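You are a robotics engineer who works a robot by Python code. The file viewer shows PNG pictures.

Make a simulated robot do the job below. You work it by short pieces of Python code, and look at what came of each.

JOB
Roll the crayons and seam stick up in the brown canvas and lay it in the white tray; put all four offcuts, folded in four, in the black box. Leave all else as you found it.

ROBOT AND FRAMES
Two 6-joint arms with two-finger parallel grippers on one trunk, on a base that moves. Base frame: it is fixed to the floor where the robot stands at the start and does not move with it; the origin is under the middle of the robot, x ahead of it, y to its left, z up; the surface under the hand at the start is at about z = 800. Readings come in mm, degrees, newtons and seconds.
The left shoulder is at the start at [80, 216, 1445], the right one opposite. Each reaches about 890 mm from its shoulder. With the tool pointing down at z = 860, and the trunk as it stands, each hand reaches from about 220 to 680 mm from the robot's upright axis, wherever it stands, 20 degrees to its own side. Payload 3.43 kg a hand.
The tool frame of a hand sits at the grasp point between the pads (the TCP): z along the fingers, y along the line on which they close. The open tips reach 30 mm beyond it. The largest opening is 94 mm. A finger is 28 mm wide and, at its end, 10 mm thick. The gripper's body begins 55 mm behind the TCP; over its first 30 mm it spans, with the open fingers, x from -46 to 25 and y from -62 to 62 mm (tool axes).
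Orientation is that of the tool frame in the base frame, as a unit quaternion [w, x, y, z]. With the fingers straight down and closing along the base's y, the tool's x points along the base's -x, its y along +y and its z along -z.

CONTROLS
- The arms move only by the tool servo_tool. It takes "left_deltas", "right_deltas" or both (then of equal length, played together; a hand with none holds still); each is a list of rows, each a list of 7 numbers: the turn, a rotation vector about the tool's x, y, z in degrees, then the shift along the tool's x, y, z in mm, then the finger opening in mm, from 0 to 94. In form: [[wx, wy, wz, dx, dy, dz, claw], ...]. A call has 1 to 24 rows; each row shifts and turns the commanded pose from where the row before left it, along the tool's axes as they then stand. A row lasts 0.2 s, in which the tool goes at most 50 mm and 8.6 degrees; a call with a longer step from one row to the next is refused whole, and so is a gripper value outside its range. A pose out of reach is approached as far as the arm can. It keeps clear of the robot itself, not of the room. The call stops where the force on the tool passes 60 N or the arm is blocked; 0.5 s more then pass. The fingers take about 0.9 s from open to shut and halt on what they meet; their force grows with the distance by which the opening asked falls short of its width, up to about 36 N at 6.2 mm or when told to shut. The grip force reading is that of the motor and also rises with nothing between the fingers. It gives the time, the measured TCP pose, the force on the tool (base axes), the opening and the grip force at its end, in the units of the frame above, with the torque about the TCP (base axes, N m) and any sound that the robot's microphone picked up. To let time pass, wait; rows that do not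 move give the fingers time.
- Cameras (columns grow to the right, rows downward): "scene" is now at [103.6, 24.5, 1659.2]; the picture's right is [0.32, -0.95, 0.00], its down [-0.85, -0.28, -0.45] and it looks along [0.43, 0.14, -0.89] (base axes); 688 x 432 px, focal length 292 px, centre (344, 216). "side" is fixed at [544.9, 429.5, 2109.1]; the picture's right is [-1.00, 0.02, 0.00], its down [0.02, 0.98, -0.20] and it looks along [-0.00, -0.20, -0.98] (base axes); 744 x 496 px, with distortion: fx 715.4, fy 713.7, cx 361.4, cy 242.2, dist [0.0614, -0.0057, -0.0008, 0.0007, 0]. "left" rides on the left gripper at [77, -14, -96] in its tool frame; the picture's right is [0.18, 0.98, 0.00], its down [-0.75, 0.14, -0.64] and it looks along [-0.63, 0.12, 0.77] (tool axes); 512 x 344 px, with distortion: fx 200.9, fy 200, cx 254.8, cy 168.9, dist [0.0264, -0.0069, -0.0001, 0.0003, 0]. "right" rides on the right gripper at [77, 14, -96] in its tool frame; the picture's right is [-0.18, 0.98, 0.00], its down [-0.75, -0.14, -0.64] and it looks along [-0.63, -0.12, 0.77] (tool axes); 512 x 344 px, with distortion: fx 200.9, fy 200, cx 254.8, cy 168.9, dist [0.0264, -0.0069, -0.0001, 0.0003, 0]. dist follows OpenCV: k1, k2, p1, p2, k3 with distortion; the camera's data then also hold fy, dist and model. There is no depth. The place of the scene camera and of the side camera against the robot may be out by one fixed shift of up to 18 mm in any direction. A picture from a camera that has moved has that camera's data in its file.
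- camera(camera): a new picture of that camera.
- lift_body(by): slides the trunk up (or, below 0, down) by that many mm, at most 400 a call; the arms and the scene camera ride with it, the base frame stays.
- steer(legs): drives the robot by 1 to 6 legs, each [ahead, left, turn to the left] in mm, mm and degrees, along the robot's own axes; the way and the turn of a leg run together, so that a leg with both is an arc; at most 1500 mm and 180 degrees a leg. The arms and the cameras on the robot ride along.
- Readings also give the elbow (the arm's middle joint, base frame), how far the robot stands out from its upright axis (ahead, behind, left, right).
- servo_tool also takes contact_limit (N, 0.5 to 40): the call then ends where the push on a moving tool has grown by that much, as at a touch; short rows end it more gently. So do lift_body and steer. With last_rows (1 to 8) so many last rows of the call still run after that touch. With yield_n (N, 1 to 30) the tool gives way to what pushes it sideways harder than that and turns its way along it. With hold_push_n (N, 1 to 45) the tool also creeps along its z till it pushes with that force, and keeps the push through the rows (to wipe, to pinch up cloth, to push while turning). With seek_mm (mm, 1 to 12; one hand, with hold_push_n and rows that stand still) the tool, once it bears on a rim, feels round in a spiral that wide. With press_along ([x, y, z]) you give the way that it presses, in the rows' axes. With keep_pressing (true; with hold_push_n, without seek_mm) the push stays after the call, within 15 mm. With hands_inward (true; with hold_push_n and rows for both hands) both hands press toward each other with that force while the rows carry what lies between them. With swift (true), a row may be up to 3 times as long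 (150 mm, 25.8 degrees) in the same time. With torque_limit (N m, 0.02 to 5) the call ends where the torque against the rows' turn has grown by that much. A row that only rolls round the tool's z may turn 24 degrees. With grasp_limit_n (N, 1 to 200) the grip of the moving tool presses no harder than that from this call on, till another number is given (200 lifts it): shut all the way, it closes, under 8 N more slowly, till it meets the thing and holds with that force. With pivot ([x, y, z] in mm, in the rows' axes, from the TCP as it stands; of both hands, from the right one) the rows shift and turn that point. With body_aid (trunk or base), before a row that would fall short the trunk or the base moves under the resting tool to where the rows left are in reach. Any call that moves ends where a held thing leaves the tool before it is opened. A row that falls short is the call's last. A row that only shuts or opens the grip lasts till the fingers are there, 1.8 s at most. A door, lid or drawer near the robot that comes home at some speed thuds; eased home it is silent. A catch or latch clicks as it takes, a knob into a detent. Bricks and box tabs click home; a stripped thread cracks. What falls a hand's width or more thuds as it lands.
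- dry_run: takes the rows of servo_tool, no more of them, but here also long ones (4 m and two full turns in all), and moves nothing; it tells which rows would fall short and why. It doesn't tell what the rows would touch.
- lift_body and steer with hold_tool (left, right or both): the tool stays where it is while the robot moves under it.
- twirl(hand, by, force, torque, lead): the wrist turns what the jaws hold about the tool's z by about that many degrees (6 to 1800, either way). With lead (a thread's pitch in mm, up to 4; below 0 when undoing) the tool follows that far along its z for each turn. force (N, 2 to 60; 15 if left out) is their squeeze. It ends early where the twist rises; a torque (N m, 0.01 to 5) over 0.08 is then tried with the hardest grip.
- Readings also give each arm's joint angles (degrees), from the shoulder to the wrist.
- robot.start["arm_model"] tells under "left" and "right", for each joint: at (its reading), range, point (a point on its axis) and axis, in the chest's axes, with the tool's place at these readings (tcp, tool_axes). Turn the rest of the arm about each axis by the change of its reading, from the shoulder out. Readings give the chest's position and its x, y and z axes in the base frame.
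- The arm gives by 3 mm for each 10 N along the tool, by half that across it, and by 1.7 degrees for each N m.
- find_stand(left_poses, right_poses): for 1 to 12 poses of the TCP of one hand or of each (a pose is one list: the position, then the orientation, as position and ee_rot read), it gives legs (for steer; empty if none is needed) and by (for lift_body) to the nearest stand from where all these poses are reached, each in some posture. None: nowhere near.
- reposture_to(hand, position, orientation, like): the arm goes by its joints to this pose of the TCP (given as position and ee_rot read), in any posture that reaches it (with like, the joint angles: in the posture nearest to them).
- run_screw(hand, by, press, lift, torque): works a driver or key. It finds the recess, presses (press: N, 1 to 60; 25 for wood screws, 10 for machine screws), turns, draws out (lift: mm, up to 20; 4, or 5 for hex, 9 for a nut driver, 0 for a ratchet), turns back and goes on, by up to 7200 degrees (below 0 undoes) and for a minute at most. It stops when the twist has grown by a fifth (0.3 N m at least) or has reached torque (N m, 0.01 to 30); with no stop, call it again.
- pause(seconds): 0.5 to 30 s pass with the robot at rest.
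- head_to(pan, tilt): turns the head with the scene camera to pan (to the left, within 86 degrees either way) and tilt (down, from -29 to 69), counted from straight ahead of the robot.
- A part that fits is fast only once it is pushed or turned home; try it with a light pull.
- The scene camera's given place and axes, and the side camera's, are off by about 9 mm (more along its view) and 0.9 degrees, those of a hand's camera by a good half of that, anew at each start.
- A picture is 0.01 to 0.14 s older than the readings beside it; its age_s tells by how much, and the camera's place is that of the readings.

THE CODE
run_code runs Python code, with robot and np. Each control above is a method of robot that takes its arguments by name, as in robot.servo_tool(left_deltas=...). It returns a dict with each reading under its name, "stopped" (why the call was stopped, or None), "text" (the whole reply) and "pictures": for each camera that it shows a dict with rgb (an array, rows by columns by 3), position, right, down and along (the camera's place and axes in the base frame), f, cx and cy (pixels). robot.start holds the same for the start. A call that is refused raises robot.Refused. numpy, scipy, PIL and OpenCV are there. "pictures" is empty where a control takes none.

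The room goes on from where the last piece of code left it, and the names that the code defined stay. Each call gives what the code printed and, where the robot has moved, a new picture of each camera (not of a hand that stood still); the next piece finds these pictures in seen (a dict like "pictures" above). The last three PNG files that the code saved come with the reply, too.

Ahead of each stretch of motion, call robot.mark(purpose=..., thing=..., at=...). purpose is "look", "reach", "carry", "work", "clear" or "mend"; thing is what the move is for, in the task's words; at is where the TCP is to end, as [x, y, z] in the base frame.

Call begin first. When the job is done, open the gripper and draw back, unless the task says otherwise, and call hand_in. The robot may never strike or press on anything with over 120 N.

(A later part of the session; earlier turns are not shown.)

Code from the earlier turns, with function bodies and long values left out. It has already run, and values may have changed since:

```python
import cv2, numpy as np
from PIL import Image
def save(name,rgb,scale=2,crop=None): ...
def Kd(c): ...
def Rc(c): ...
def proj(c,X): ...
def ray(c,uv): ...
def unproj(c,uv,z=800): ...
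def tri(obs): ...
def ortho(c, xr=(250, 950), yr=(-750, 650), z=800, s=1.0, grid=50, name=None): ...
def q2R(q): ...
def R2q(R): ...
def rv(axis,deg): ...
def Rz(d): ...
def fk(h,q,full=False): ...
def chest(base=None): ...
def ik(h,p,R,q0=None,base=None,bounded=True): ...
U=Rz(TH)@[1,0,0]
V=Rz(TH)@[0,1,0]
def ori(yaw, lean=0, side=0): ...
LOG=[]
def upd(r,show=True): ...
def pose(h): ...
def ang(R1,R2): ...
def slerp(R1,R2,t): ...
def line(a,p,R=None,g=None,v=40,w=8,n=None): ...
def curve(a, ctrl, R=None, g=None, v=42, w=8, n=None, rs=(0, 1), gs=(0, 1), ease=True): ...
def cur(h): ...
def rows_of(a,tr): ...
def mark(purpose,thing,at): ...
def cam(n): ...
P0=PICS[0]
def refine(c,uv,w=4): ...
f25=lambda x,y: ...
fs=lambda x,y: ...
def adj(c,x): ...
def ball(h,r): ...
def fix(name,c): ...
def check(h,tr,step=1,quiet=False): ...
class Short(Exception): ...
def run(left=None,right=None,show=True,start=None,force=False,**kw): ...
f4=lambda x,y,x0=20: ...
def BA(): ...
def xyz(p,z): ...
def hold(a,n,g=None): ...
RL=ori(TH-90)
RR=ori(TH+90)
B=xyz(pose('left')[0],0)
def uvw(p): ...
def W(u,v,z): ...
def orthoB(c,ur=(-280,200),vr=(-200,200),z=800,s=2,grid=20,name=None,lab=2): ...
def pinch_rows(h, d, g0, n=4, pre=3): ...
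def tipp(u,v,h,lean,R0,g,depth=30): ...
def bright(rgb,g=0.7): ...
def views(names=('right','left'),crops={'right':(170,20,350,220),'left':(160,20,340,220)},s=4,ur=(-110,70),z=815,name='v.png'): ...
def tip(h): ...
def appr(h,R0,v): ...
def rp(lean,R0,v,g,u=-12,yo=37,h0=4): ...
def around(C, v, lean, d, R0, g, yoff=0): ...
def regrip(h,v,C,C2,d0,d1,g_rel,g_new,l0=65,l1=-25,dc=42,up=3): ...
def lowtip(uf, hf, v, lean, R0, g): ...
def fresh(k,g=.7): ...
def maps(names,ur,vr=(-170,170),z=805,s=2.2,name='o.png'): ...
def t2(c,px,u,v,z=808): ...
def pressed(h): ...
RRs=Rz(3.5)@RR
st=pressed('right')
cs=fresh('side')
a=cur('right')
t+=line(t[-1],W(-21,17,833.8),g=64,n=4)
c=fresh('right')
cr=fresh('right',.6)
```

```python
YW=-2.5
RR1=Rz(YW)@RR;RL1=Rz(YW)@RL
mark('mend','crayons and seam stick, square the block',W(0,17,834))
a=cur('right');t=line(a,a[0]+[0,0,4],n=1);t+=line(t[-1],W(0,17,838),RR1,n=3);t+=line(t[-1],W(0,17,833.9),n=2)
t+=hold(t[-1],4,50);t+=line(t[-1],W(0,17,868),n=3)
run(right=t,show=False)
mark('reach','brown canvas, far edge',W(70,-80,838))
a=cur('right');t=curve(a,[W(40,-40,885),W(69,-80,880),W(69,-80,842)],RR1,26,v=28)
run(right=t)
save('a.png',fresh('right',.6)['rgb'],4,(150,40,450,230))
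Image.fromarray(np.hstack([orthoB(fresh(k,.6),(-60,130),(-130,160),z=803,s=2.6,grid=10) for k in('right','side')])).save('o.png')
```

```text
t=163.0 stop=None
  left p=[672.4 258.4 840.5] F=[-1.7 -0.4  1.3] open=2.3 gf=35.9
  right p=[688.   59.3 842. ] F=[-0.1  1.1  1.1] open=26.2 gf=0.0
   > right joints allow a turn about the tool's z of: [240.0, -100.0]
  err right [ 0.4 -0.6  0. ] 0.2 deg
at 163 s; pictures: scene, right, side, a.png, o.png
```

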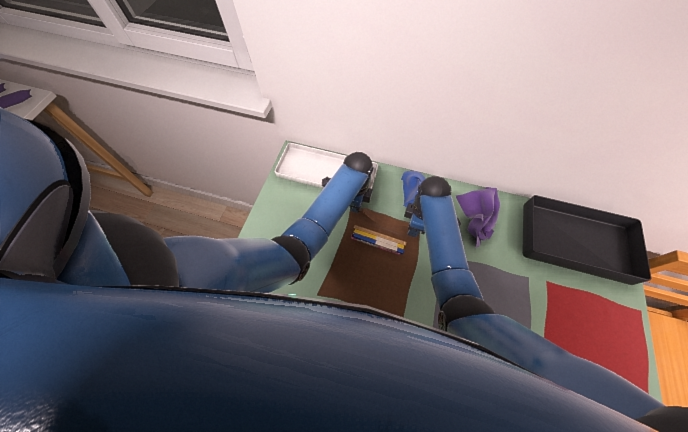

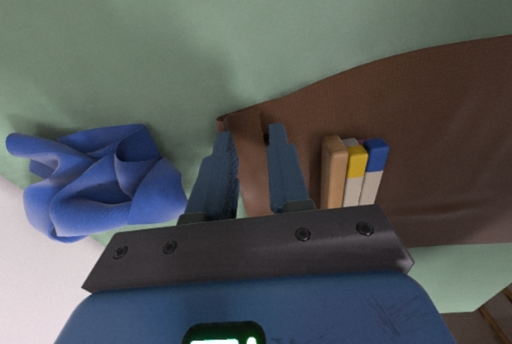

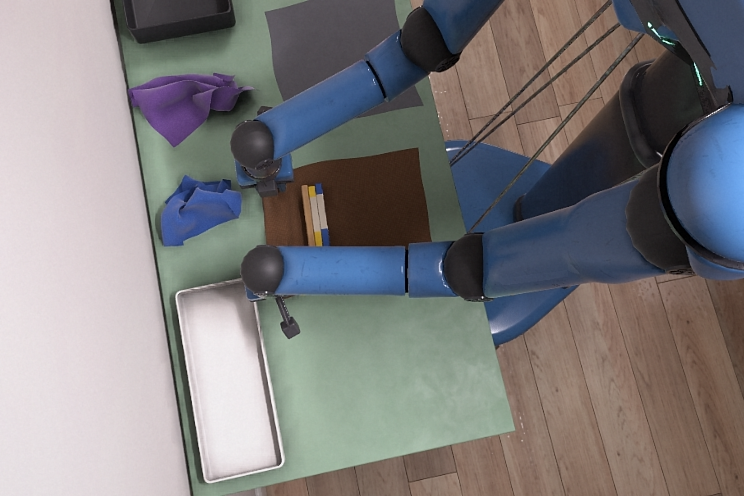

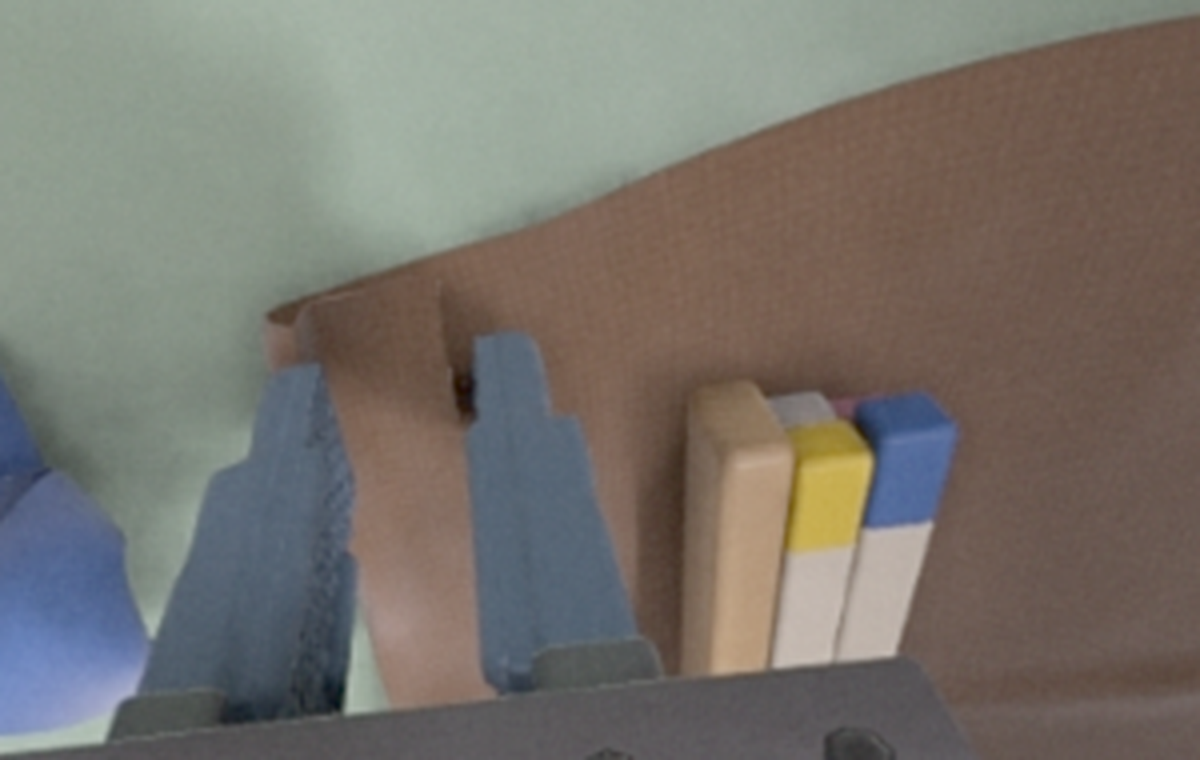

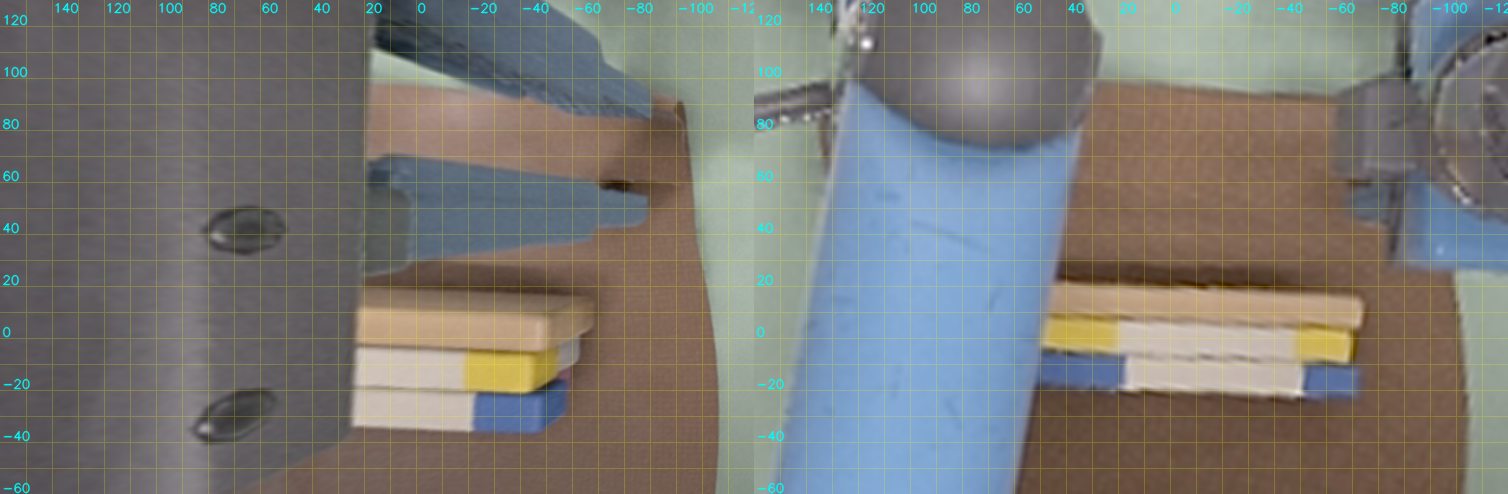

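```python
mark('work','brown canvas, pinch the far edge',W(67,-80,832))
run(right=line(cur('right'),W(67.5,-80,831.6),g=23,n=3))
a=cur('right');st=pressed('right')
run(right=hold(a,1,0),grasp_limit_n=200)
st=pressed('right')
tr_=curve(st,[W(67,-80,850),W(58,-80,866)],n=4)
tl=curve(cur('left'),[W(80,118,860),W(64,118,870)],RL1,n=4)
mark('work','brown canvas, fold the edge over the sticks',tl[-1][0])
run(tl,tr_,start={'right':st})
views(crops={'right':(170,50,400,220),'left':(110,50,340,220)},s=3.3,ur=(-60,120))
```

```text
t=163.9 stop=None
  left p=[672.3 258.3 840.7] F=[-1.6 -0.6  1.3] open=2.3 gf=36.1
  right p=[686.3  60.6 831.9] F=[0.1 0.7 3.7] open=23.4 gf=0.0
   > right joints allow a turn about the tool's z of: [240.0, -100.0]
  err right [0.2 1.  0.3] 0.1 deg
t=169.0 stop=None
  left p=[672.3 258.4 840.6] F=[-1.6 -0.5  1.2] open=2.3 gf=35.8
  right p=[686.3  60.4 831.9] F=[0.6 1.2 1.7] open=7.2 gf=16.6
   > right joints allow a turn about the tool's z of: [240.0, -100.0]
  err right [ 0.  -0.2  0. ] 0.1 deg
t=170.2 stop=None
  left p=[651.2 254.4 870.3] F=[-0.2  3.2  0.5] open=2.3 gf=36.3
  right p=[675.6  58.  866.1] F=[2.4 1.3 0.6] open=7.2 gf=16.8
   > left joints allow a turn about the tool's z of: [90.0, -250.0]
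   > right joints allow a turn about the tool's z of: [240.0, -100.0]
  err left [-0.5 -0.3  0.3] 0.3 deg
  err right [-1.1 -0.2  0.1] 0.2 deg
at 170 s; pictures: scene, right, left, side, v.png, o.png
```

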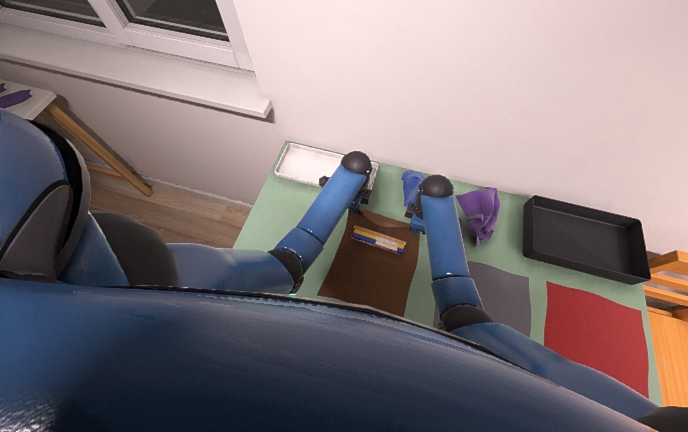

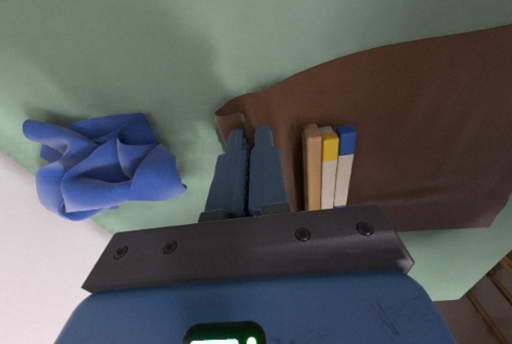

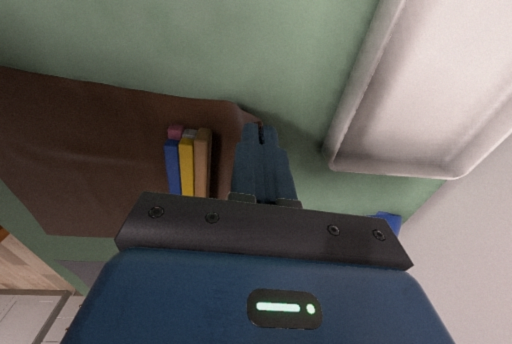

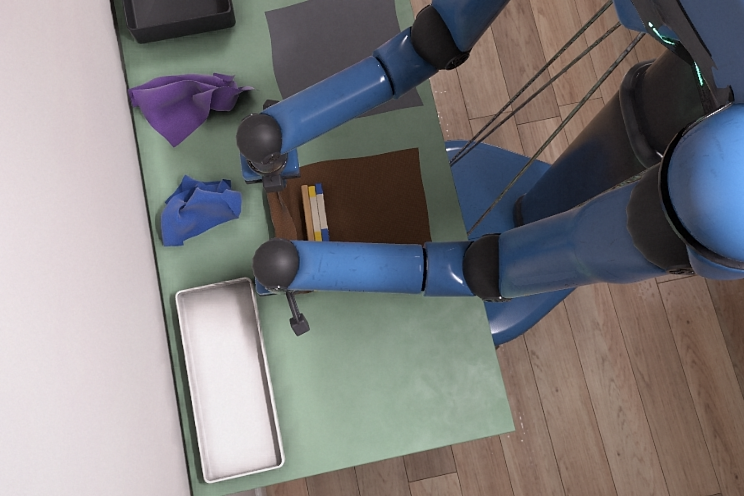

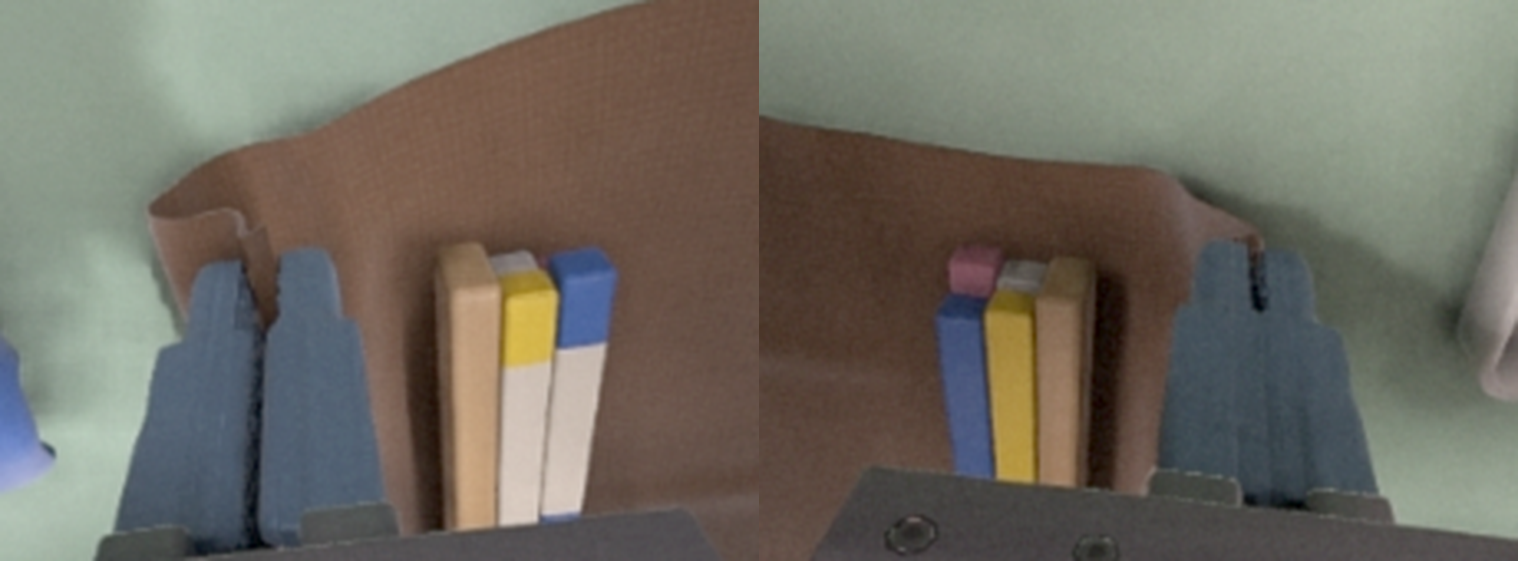

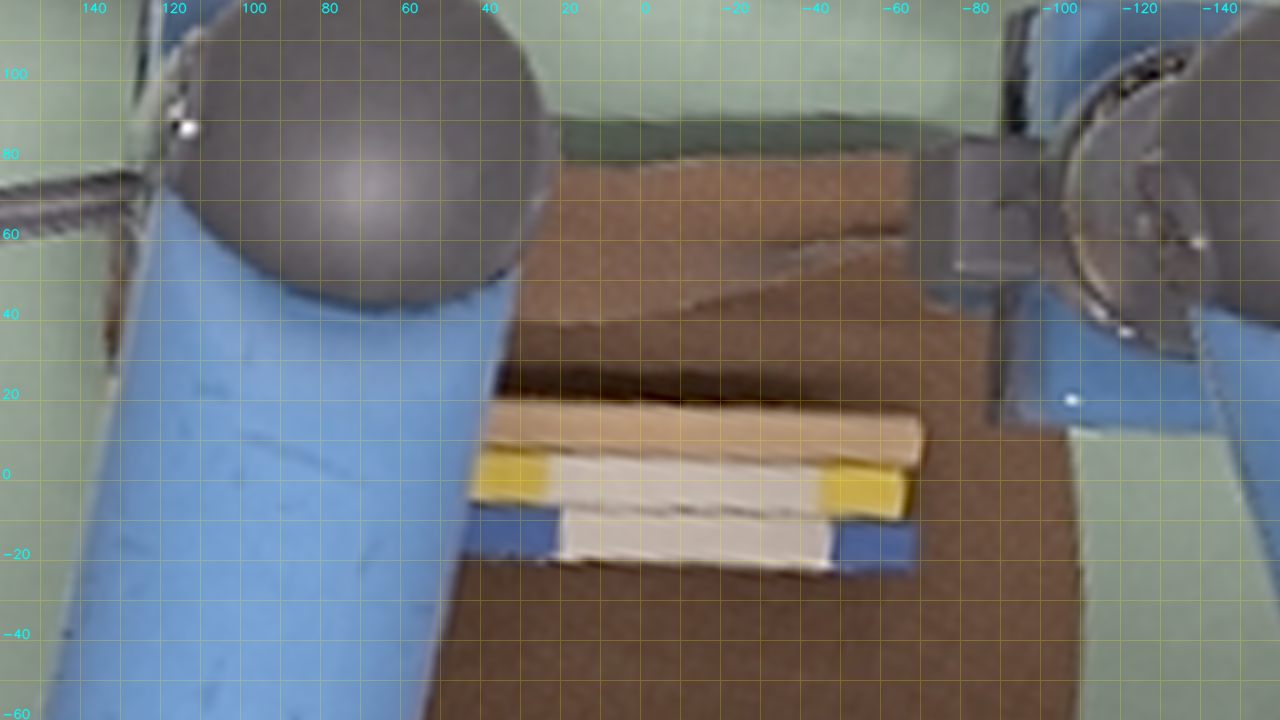

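```python
r=run(right=hold(cur('right'),2,0),grasp_limit_n=200)
cr=fresh('right',.6);save('a.png',cr['rgb'],8,(195,85,305,175))
save('b.png',fresh('scene',.6)['rgb'],10,(340,195,440,270))
```

```text
t=170.7 stop=None
  left p=[651.6 254.5 870. ] F=[-0.1  3.8  0.2] open=2.3 gf=35.6
  right p=[675.8  58.  865.8] F=[2.1 1.7 0.4] open=7.2 gf=16.4
   > right joints allow a turn about the tool's z of: [240.0, -100.0]
  err right [ 0.2  0.  -0.3] 0.2 deg
at 171 s; pictures: scene, side, a.png, b.png
```

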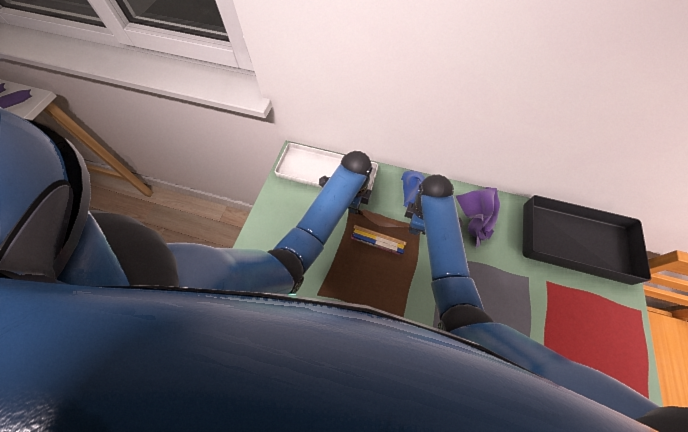

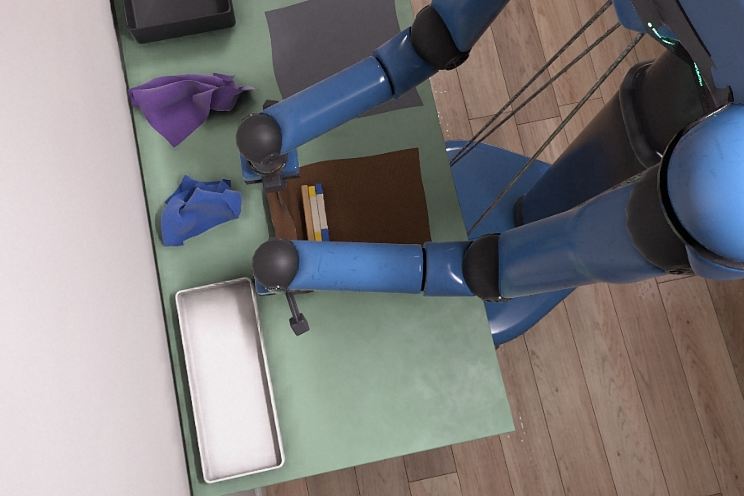

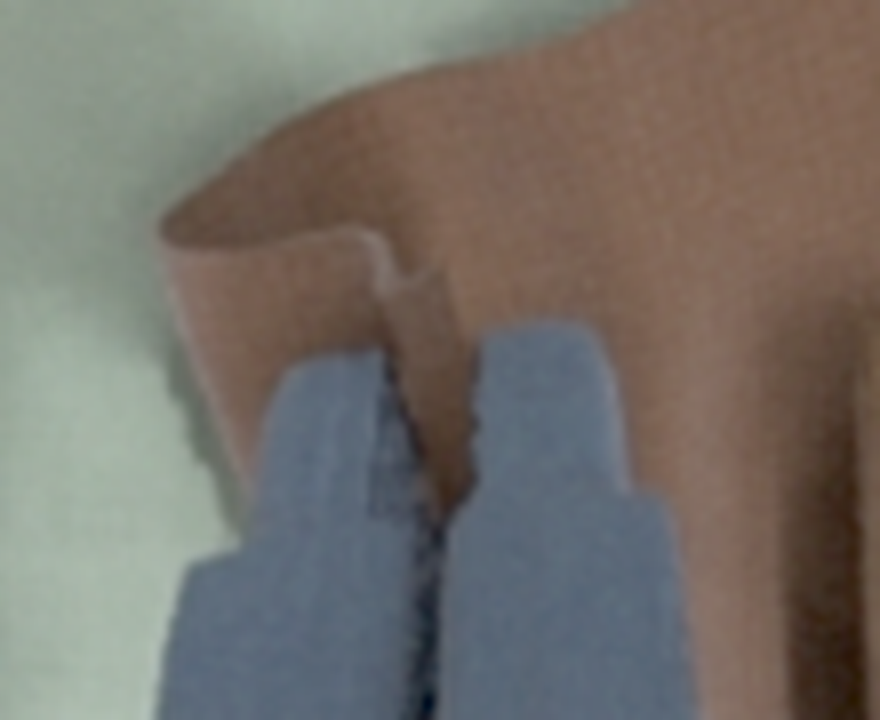

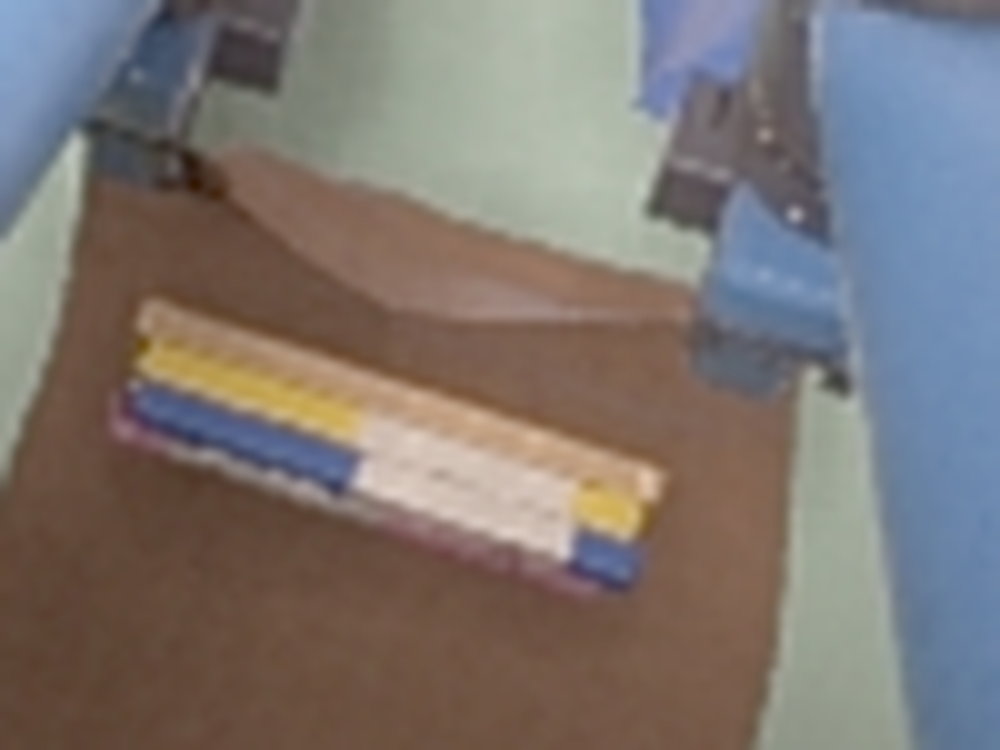

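```python
tl=curve(cur('left'),[W(45,119,892),W(5,120,890),W(-13,120,864)],n=9)
tr_=curve(cur('right'),[W(45,-82,905),W(-30,-85,905),W(-38,-85,843)],n=9)
mark('work','brown canvas, fold the edge over the sticks',tl[-1][0])
run(tl,tr_)
views(crops={'right':(130,30,360,220),'left':(150,30,380,220)},s=3.3,ur=(-90,70))
```

```text
t=173.0 stop=None
  left p=[575.4 244.8 863.8] F=[ 0.2 -0.8  0.3] open=2.3 gf=36.4
  right p=[582.8  38.3 842.9] F=[2.3 1.7 2.4] open=7.2 gf=16.6
   > left joints allow a turn about the tool's z of: [90.0, -250.0]
   > right joints allow a turn about the tool's z of: [230.0, -100.0]
  err left [ 0.1  0.2 -0.2] 0.2 deg
  err right [ 0.1  0.1 -0.1] 0.1 deg
at 173 s; pictures: scene, right, left, side, v.png, o.png
```

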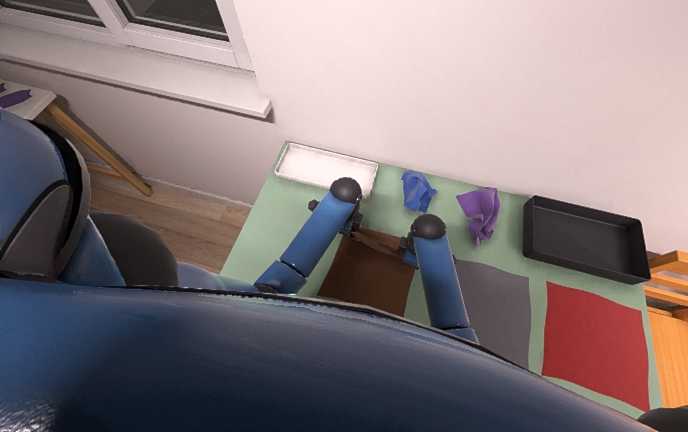

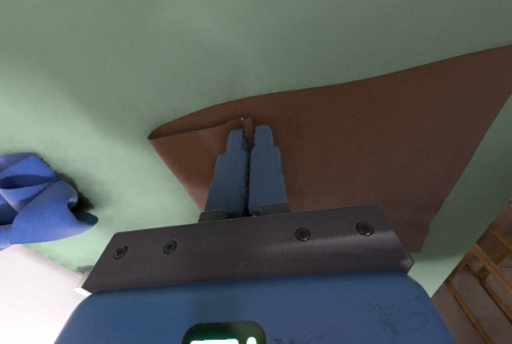

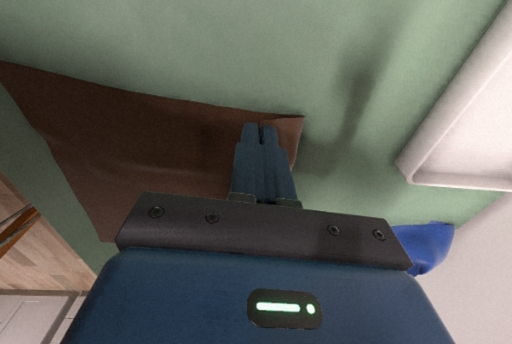

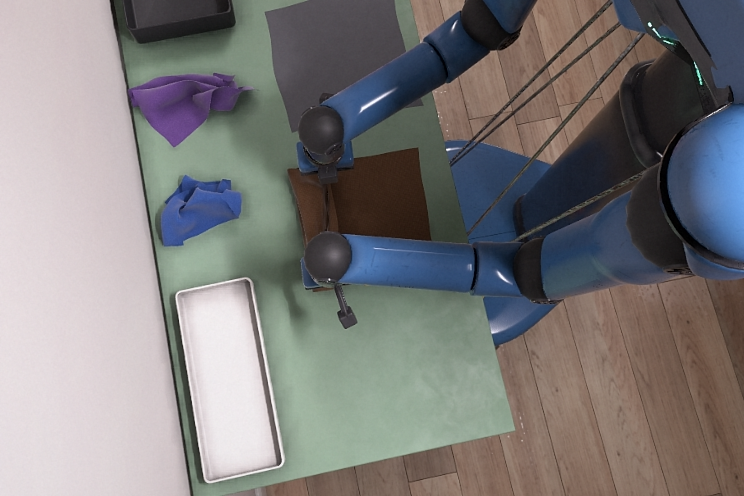

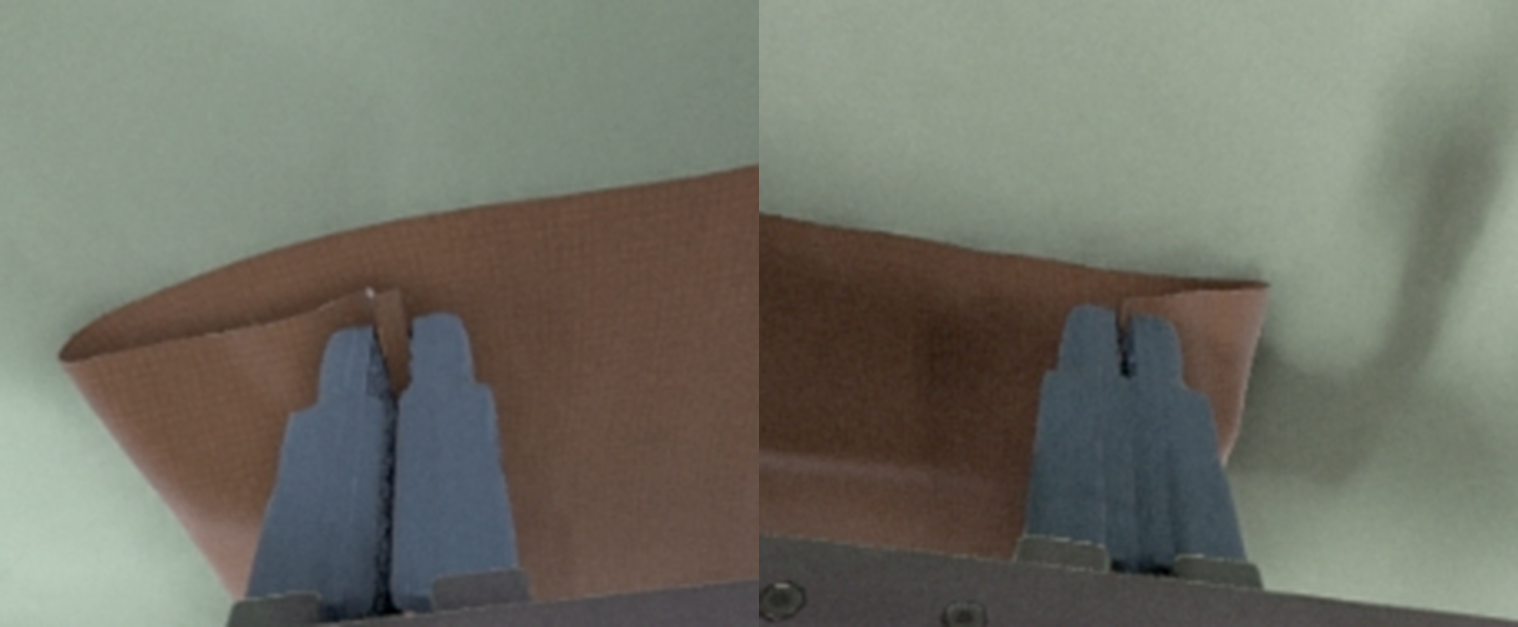

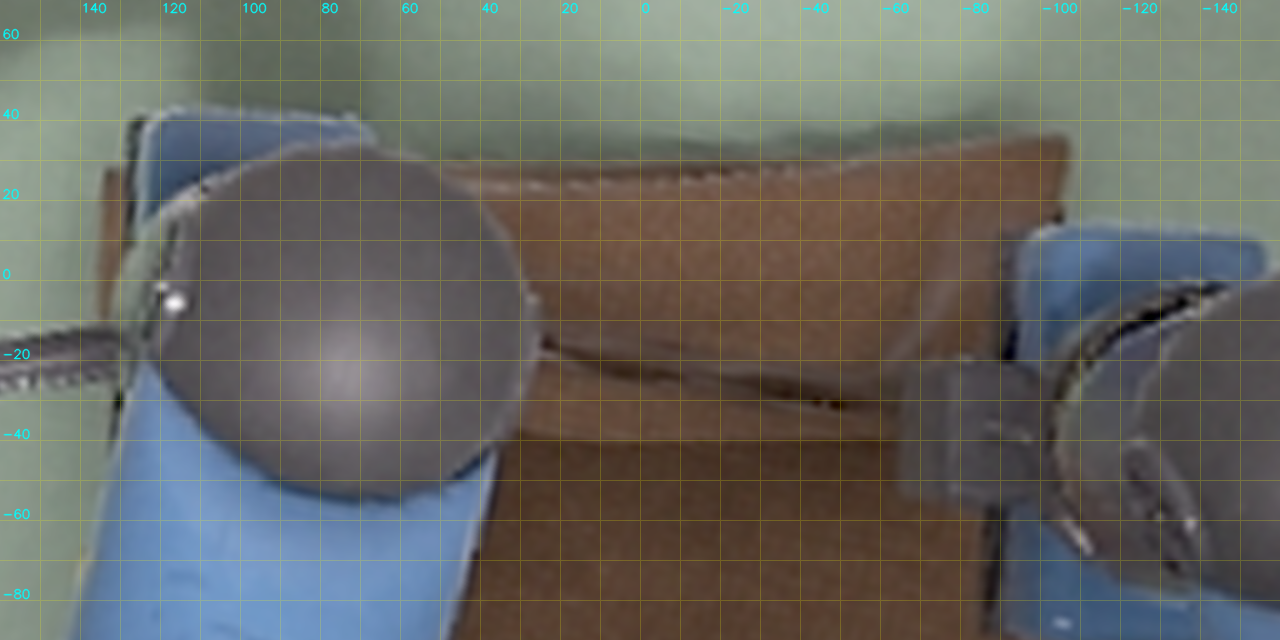

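```python
# rolling frame: centred on the block, square to it
B0,U0,V0=B.copy(),U.copy(),V.copy()
tl=line(cur('left'),W(-26,121,856),n=3);tr_=line(cur('right'),W(-50,-86,838),n=3)
tl+=hold(tl[-1],5,24);tr_+=hold(tr_[-1],5,24)
tl+=line(tl[-1],W(-36,121,872),n=2);tr_+=line(tr_[-1],W(-54,-86,862),n=2)
tl+=curve(tl[-1],[W(-25,90,892),W(2,70,874)],g=72,n=6);tr_+=curve(tr_[-1],[W(-40,-60,895),W(-3,-36,874)],g=72,n=6)
mark('reach','brown canvas with the sticks',tl[-1][0])
run(tl,tr_)
views(crops={'right':(130,0,360,220),'left':(150,0,380,220)},s=3.3,ur=(-90,70))
```

```text
t=177.2 stop=None
  left p=[597.9 197.2 874.3] F=[-0.4  0.3  1. ] open=72.2 gf=0.0
  right p=[609.9  91.9 873.9] F=[0.4 2.4 0.3] open=72.4 gf=0.1
   > left joints allow a turn about the tool's z of: [100.0, -150.0]
   > right joints allow a turn about the tool's z of: [150.0, -110.0]
  err left [-0.  -0.4  0.3] 0.4 deg
  err right [ 0.3 -0.2 -0.1] 0.3 deg
at 177 s; pictures: scene, right, left, side, v.png, o.png
```

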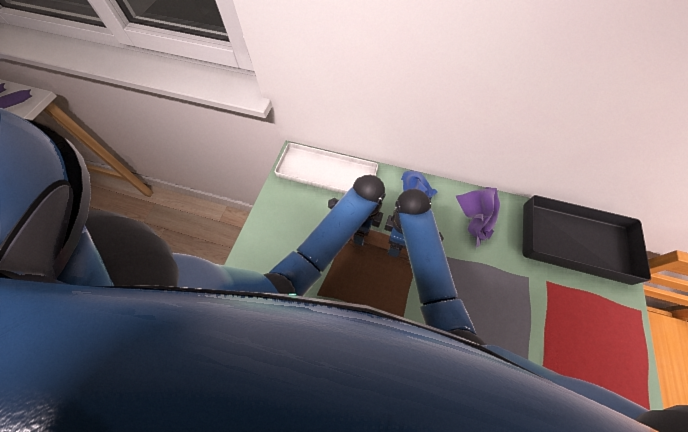

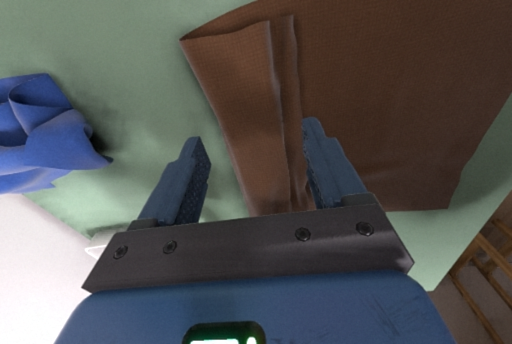

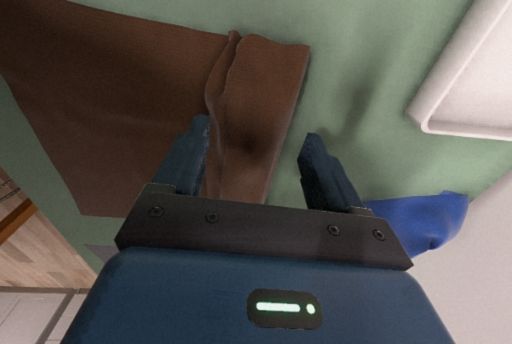

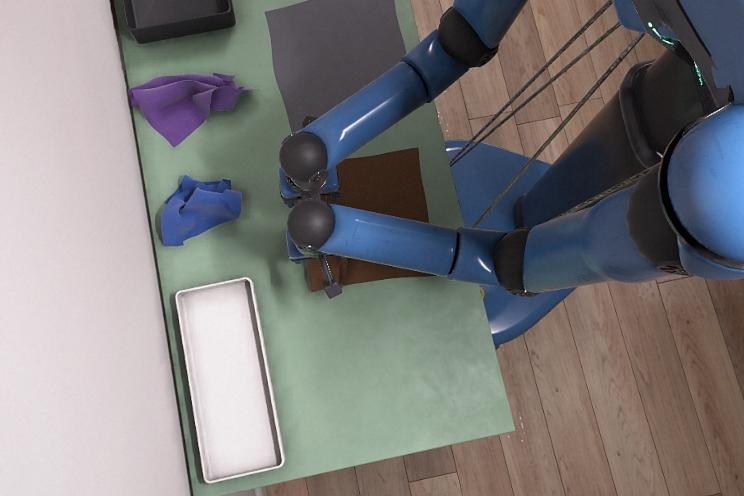

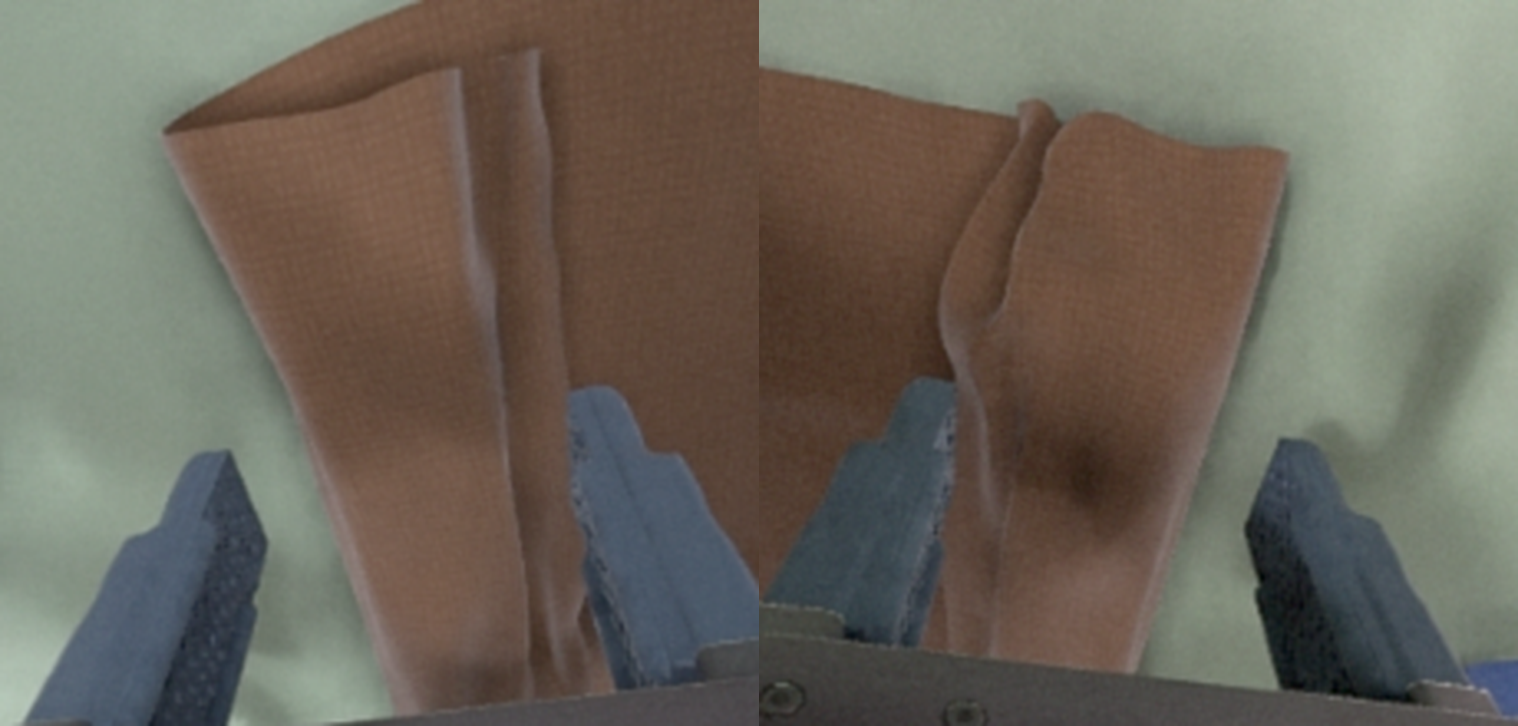

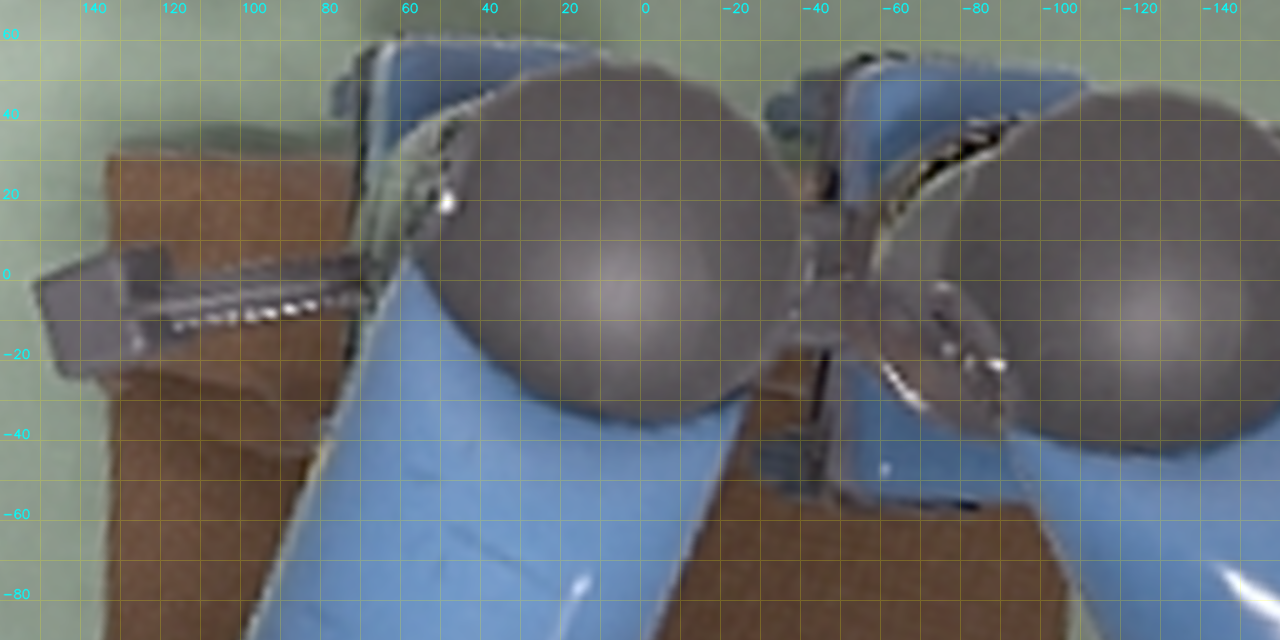

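```python
B=W(0,17,0);U=Rz(YW)@U0;V=Rz(YW)@V0;RL0,RR0=RL,RR;RL,RR=RL1,RR1
VL,VR=53,-53
print(tip('left'),tip('right'))
def down(h,v,R0):
    t=line(cur(h),W(0,v,866),R0,62,n=3);t+=hold(t[-1],1);return t+line(t[-1],W(0,v,834.3),g=60,n=5)
mark('reach','brown canvas with the sticks',W(0,VL,834))
run(down('left',VL,RL),down('right',VR,RR))
run(hold(cur('left'),1,0),hold(cur('right'),1,0),grasp_limit_n=18)
views(crops={'right':(130,0,360,220),'left':(150,0,380,220)},s=3.3,ur=(-90,70))
```

```text
[-0.4 52.7 44.3] [ -0.2 -53.2  43.9]
t=179.6 stop=None
  left p=[598.7 197.8 833.9] F=[-1.5 -1.   1.8] open=59.3 gf=0.0
  right p=[610.5  92.8 834.9] F=[1.8 2.6 2.4] open=59.3 gf=0.1
   > left joints allow a turn about the tool's z of: [100.0, -150.0]
   > right joints allow a turn about the tool's z of: [140.0, -110.0]
  err left [ 0.5  0.2 -0.4] 0.3 deg
  err right [0.3 0.6 0.6] 0.3 deg
t=181.4 stop=None
  left p=[605.7 198.4 836.9] F=[8.3 2.6 4.9] open=40.5 gf=17.4
  right p=[617.5  94.5 836. ] F=[12.5  3.   3. ] open=40.7 gf=17.6
   > left joints allow a turn about the tool's z of: [100.0, -150.0]
   > right joints allow a turn about the tool's z of: [140.0, -110.0]
  err left [7.  0.6 3. ] 0.8 deg
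  err right [7.  1.7 1.1] 0.6 deg
at 182 s; pictures: scene, right, left, side, v.png, o.png
```

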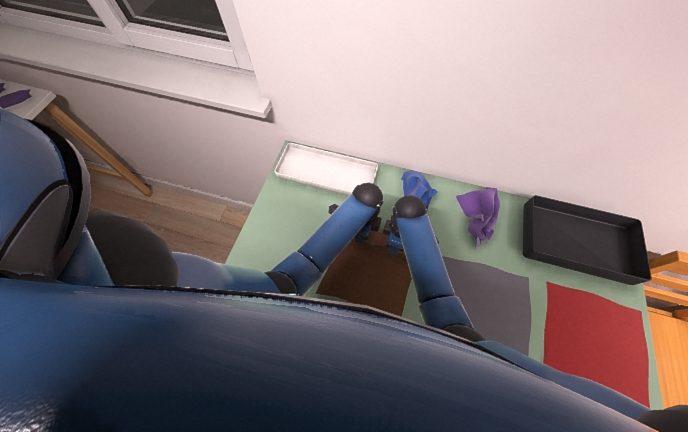

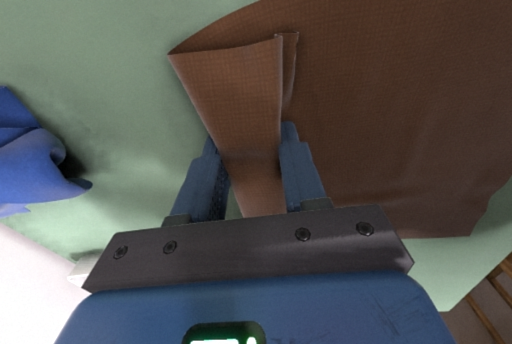

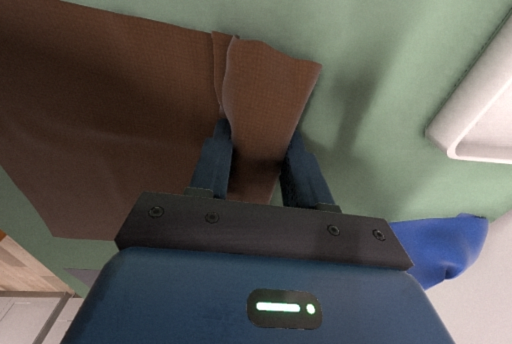

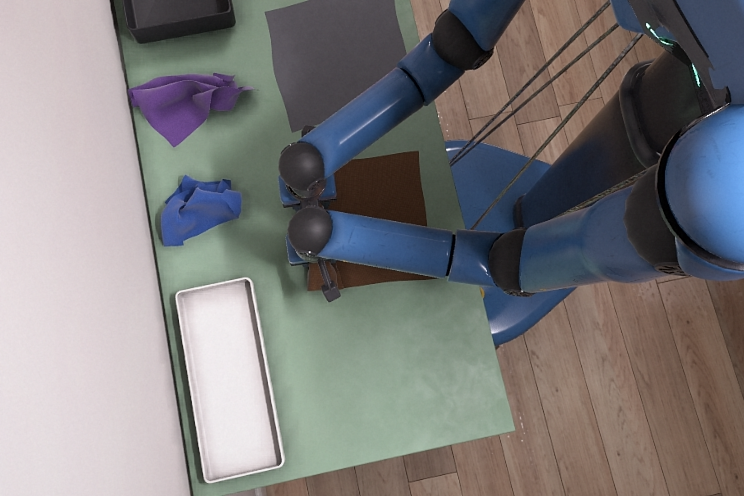

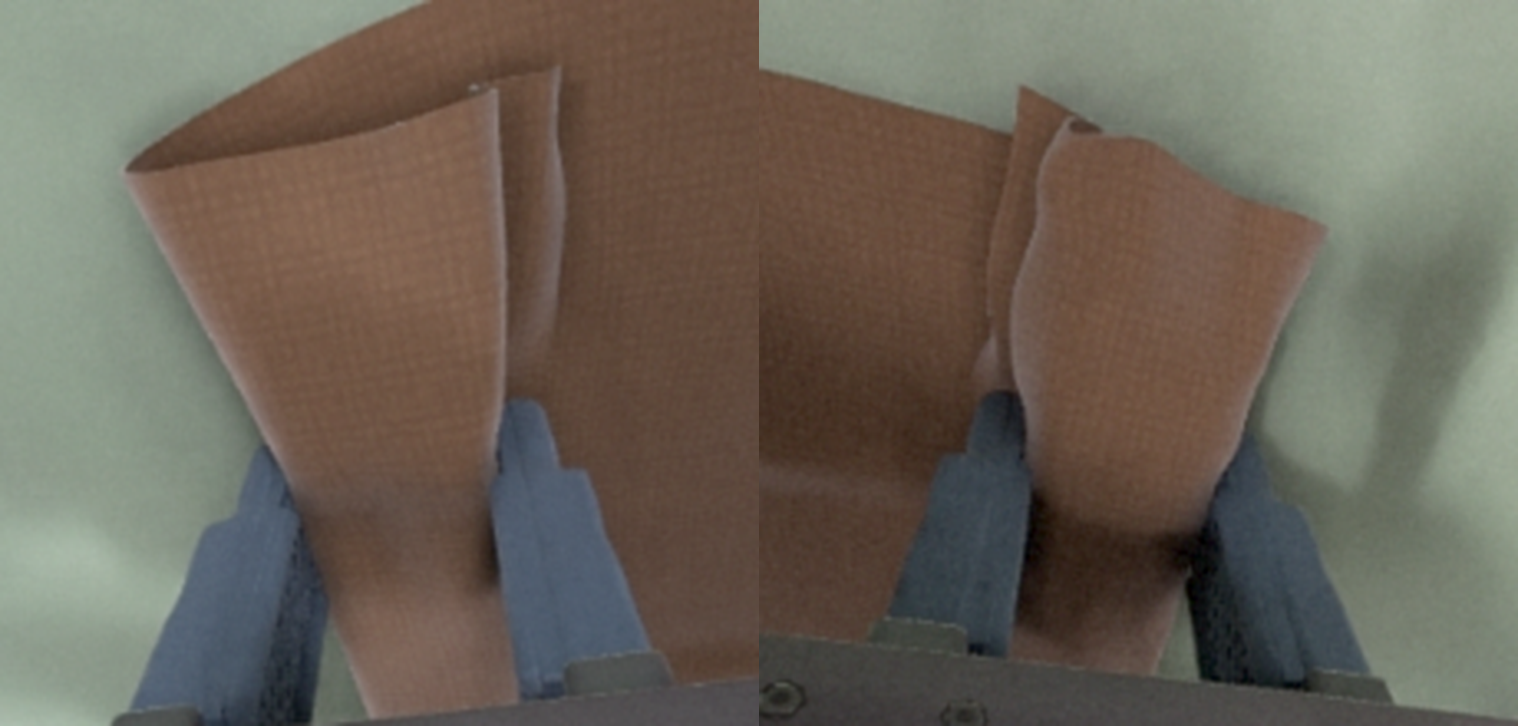

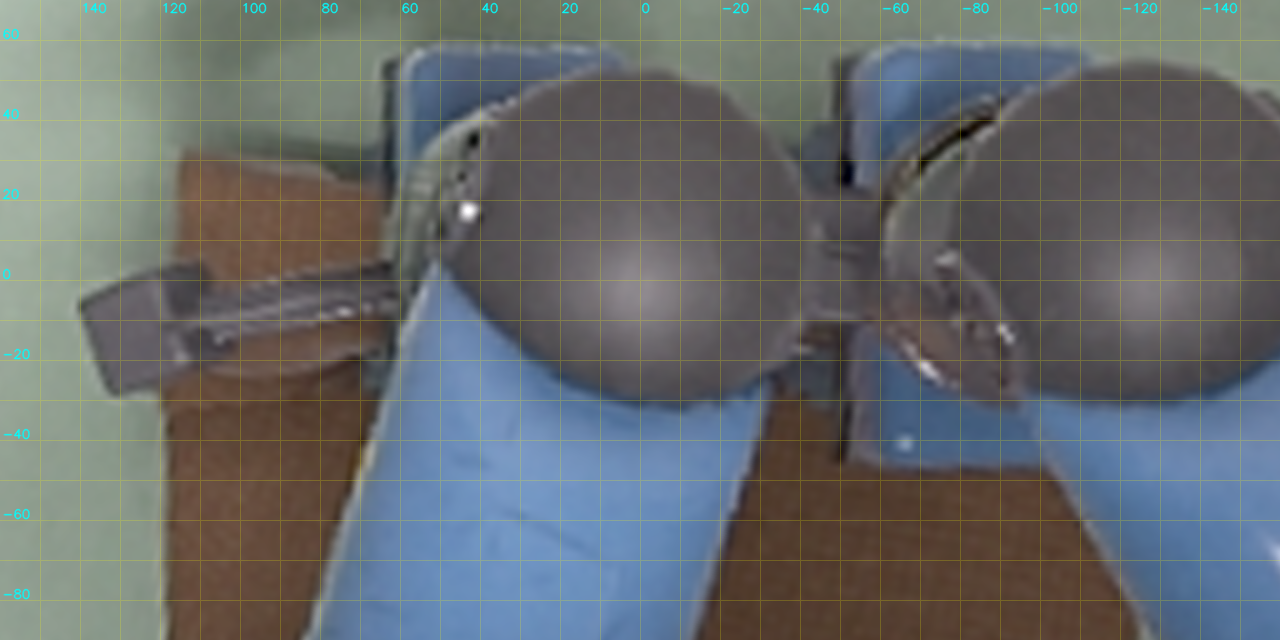

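```python
cmd={h:(np.array(LOG[-2][h+'_position']),q2R(LOG[-2][h+'_ee_rot']),0) for h in('left','right')}
seq=[(1,4,8),(5,7,11),(12,8,14),(20,9,16),(28,10,17),(36,11,17),(44,12,15),(52,12,12),(59,11,9),(65,10,7)]
tl=[rp(l,RL,VL,0,u=u,h0=h0,yo=30) for l,u,h0 in seq];tr_=[rp(l,RR,VR,0,u=u,h0=h0,yo=30) for l,u,h0 in seq]
mark('work','brown canvas, roll',tl[-1][0])
run(tl,tr_,start=cmd)
CR={'right':(130,0,360,220),'left':(150,0,380,220)}
views(crops=CR,s=3.3,ur=(-190,70))
```

```text
t=185.4 stop=stopped in row 10 (right hand): the held thing left the tool; the commanded pose is now the measured one
  left p=[580.9 195.7 847.6] F=[1.  0.3 3. ] open=20.1 gf=0.1
  right p=[592.9  89.7 846.8] F=[ 0.4  0.3 -0.8] open=25.8 gf=0.1
   > left joints allow a turn about the tool's z of: [170.0, -140.0]
   > right joints allow a turn about the tool's z of: [150.0, -170.0]
   > stopped in row 10 (right hand): the held thing left the tool; the commanded pose is now the measured one
Traceback (most recent call last):
  File "code61", line 6, in <module>
    run(tl,tr_,start=cmd)
    ~~~^^^^^^^^^^^^^^^^^^
  File "code10", line 29, in run
    if not any(a in kw for a in('contact_limit','hold_push_n')): raise Short('stopped')
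                                                                 ^^^^^^^^^^^^^^^^^^^^^^
Short: stopped
at 186 s; pictures: scene, right, left, side
```

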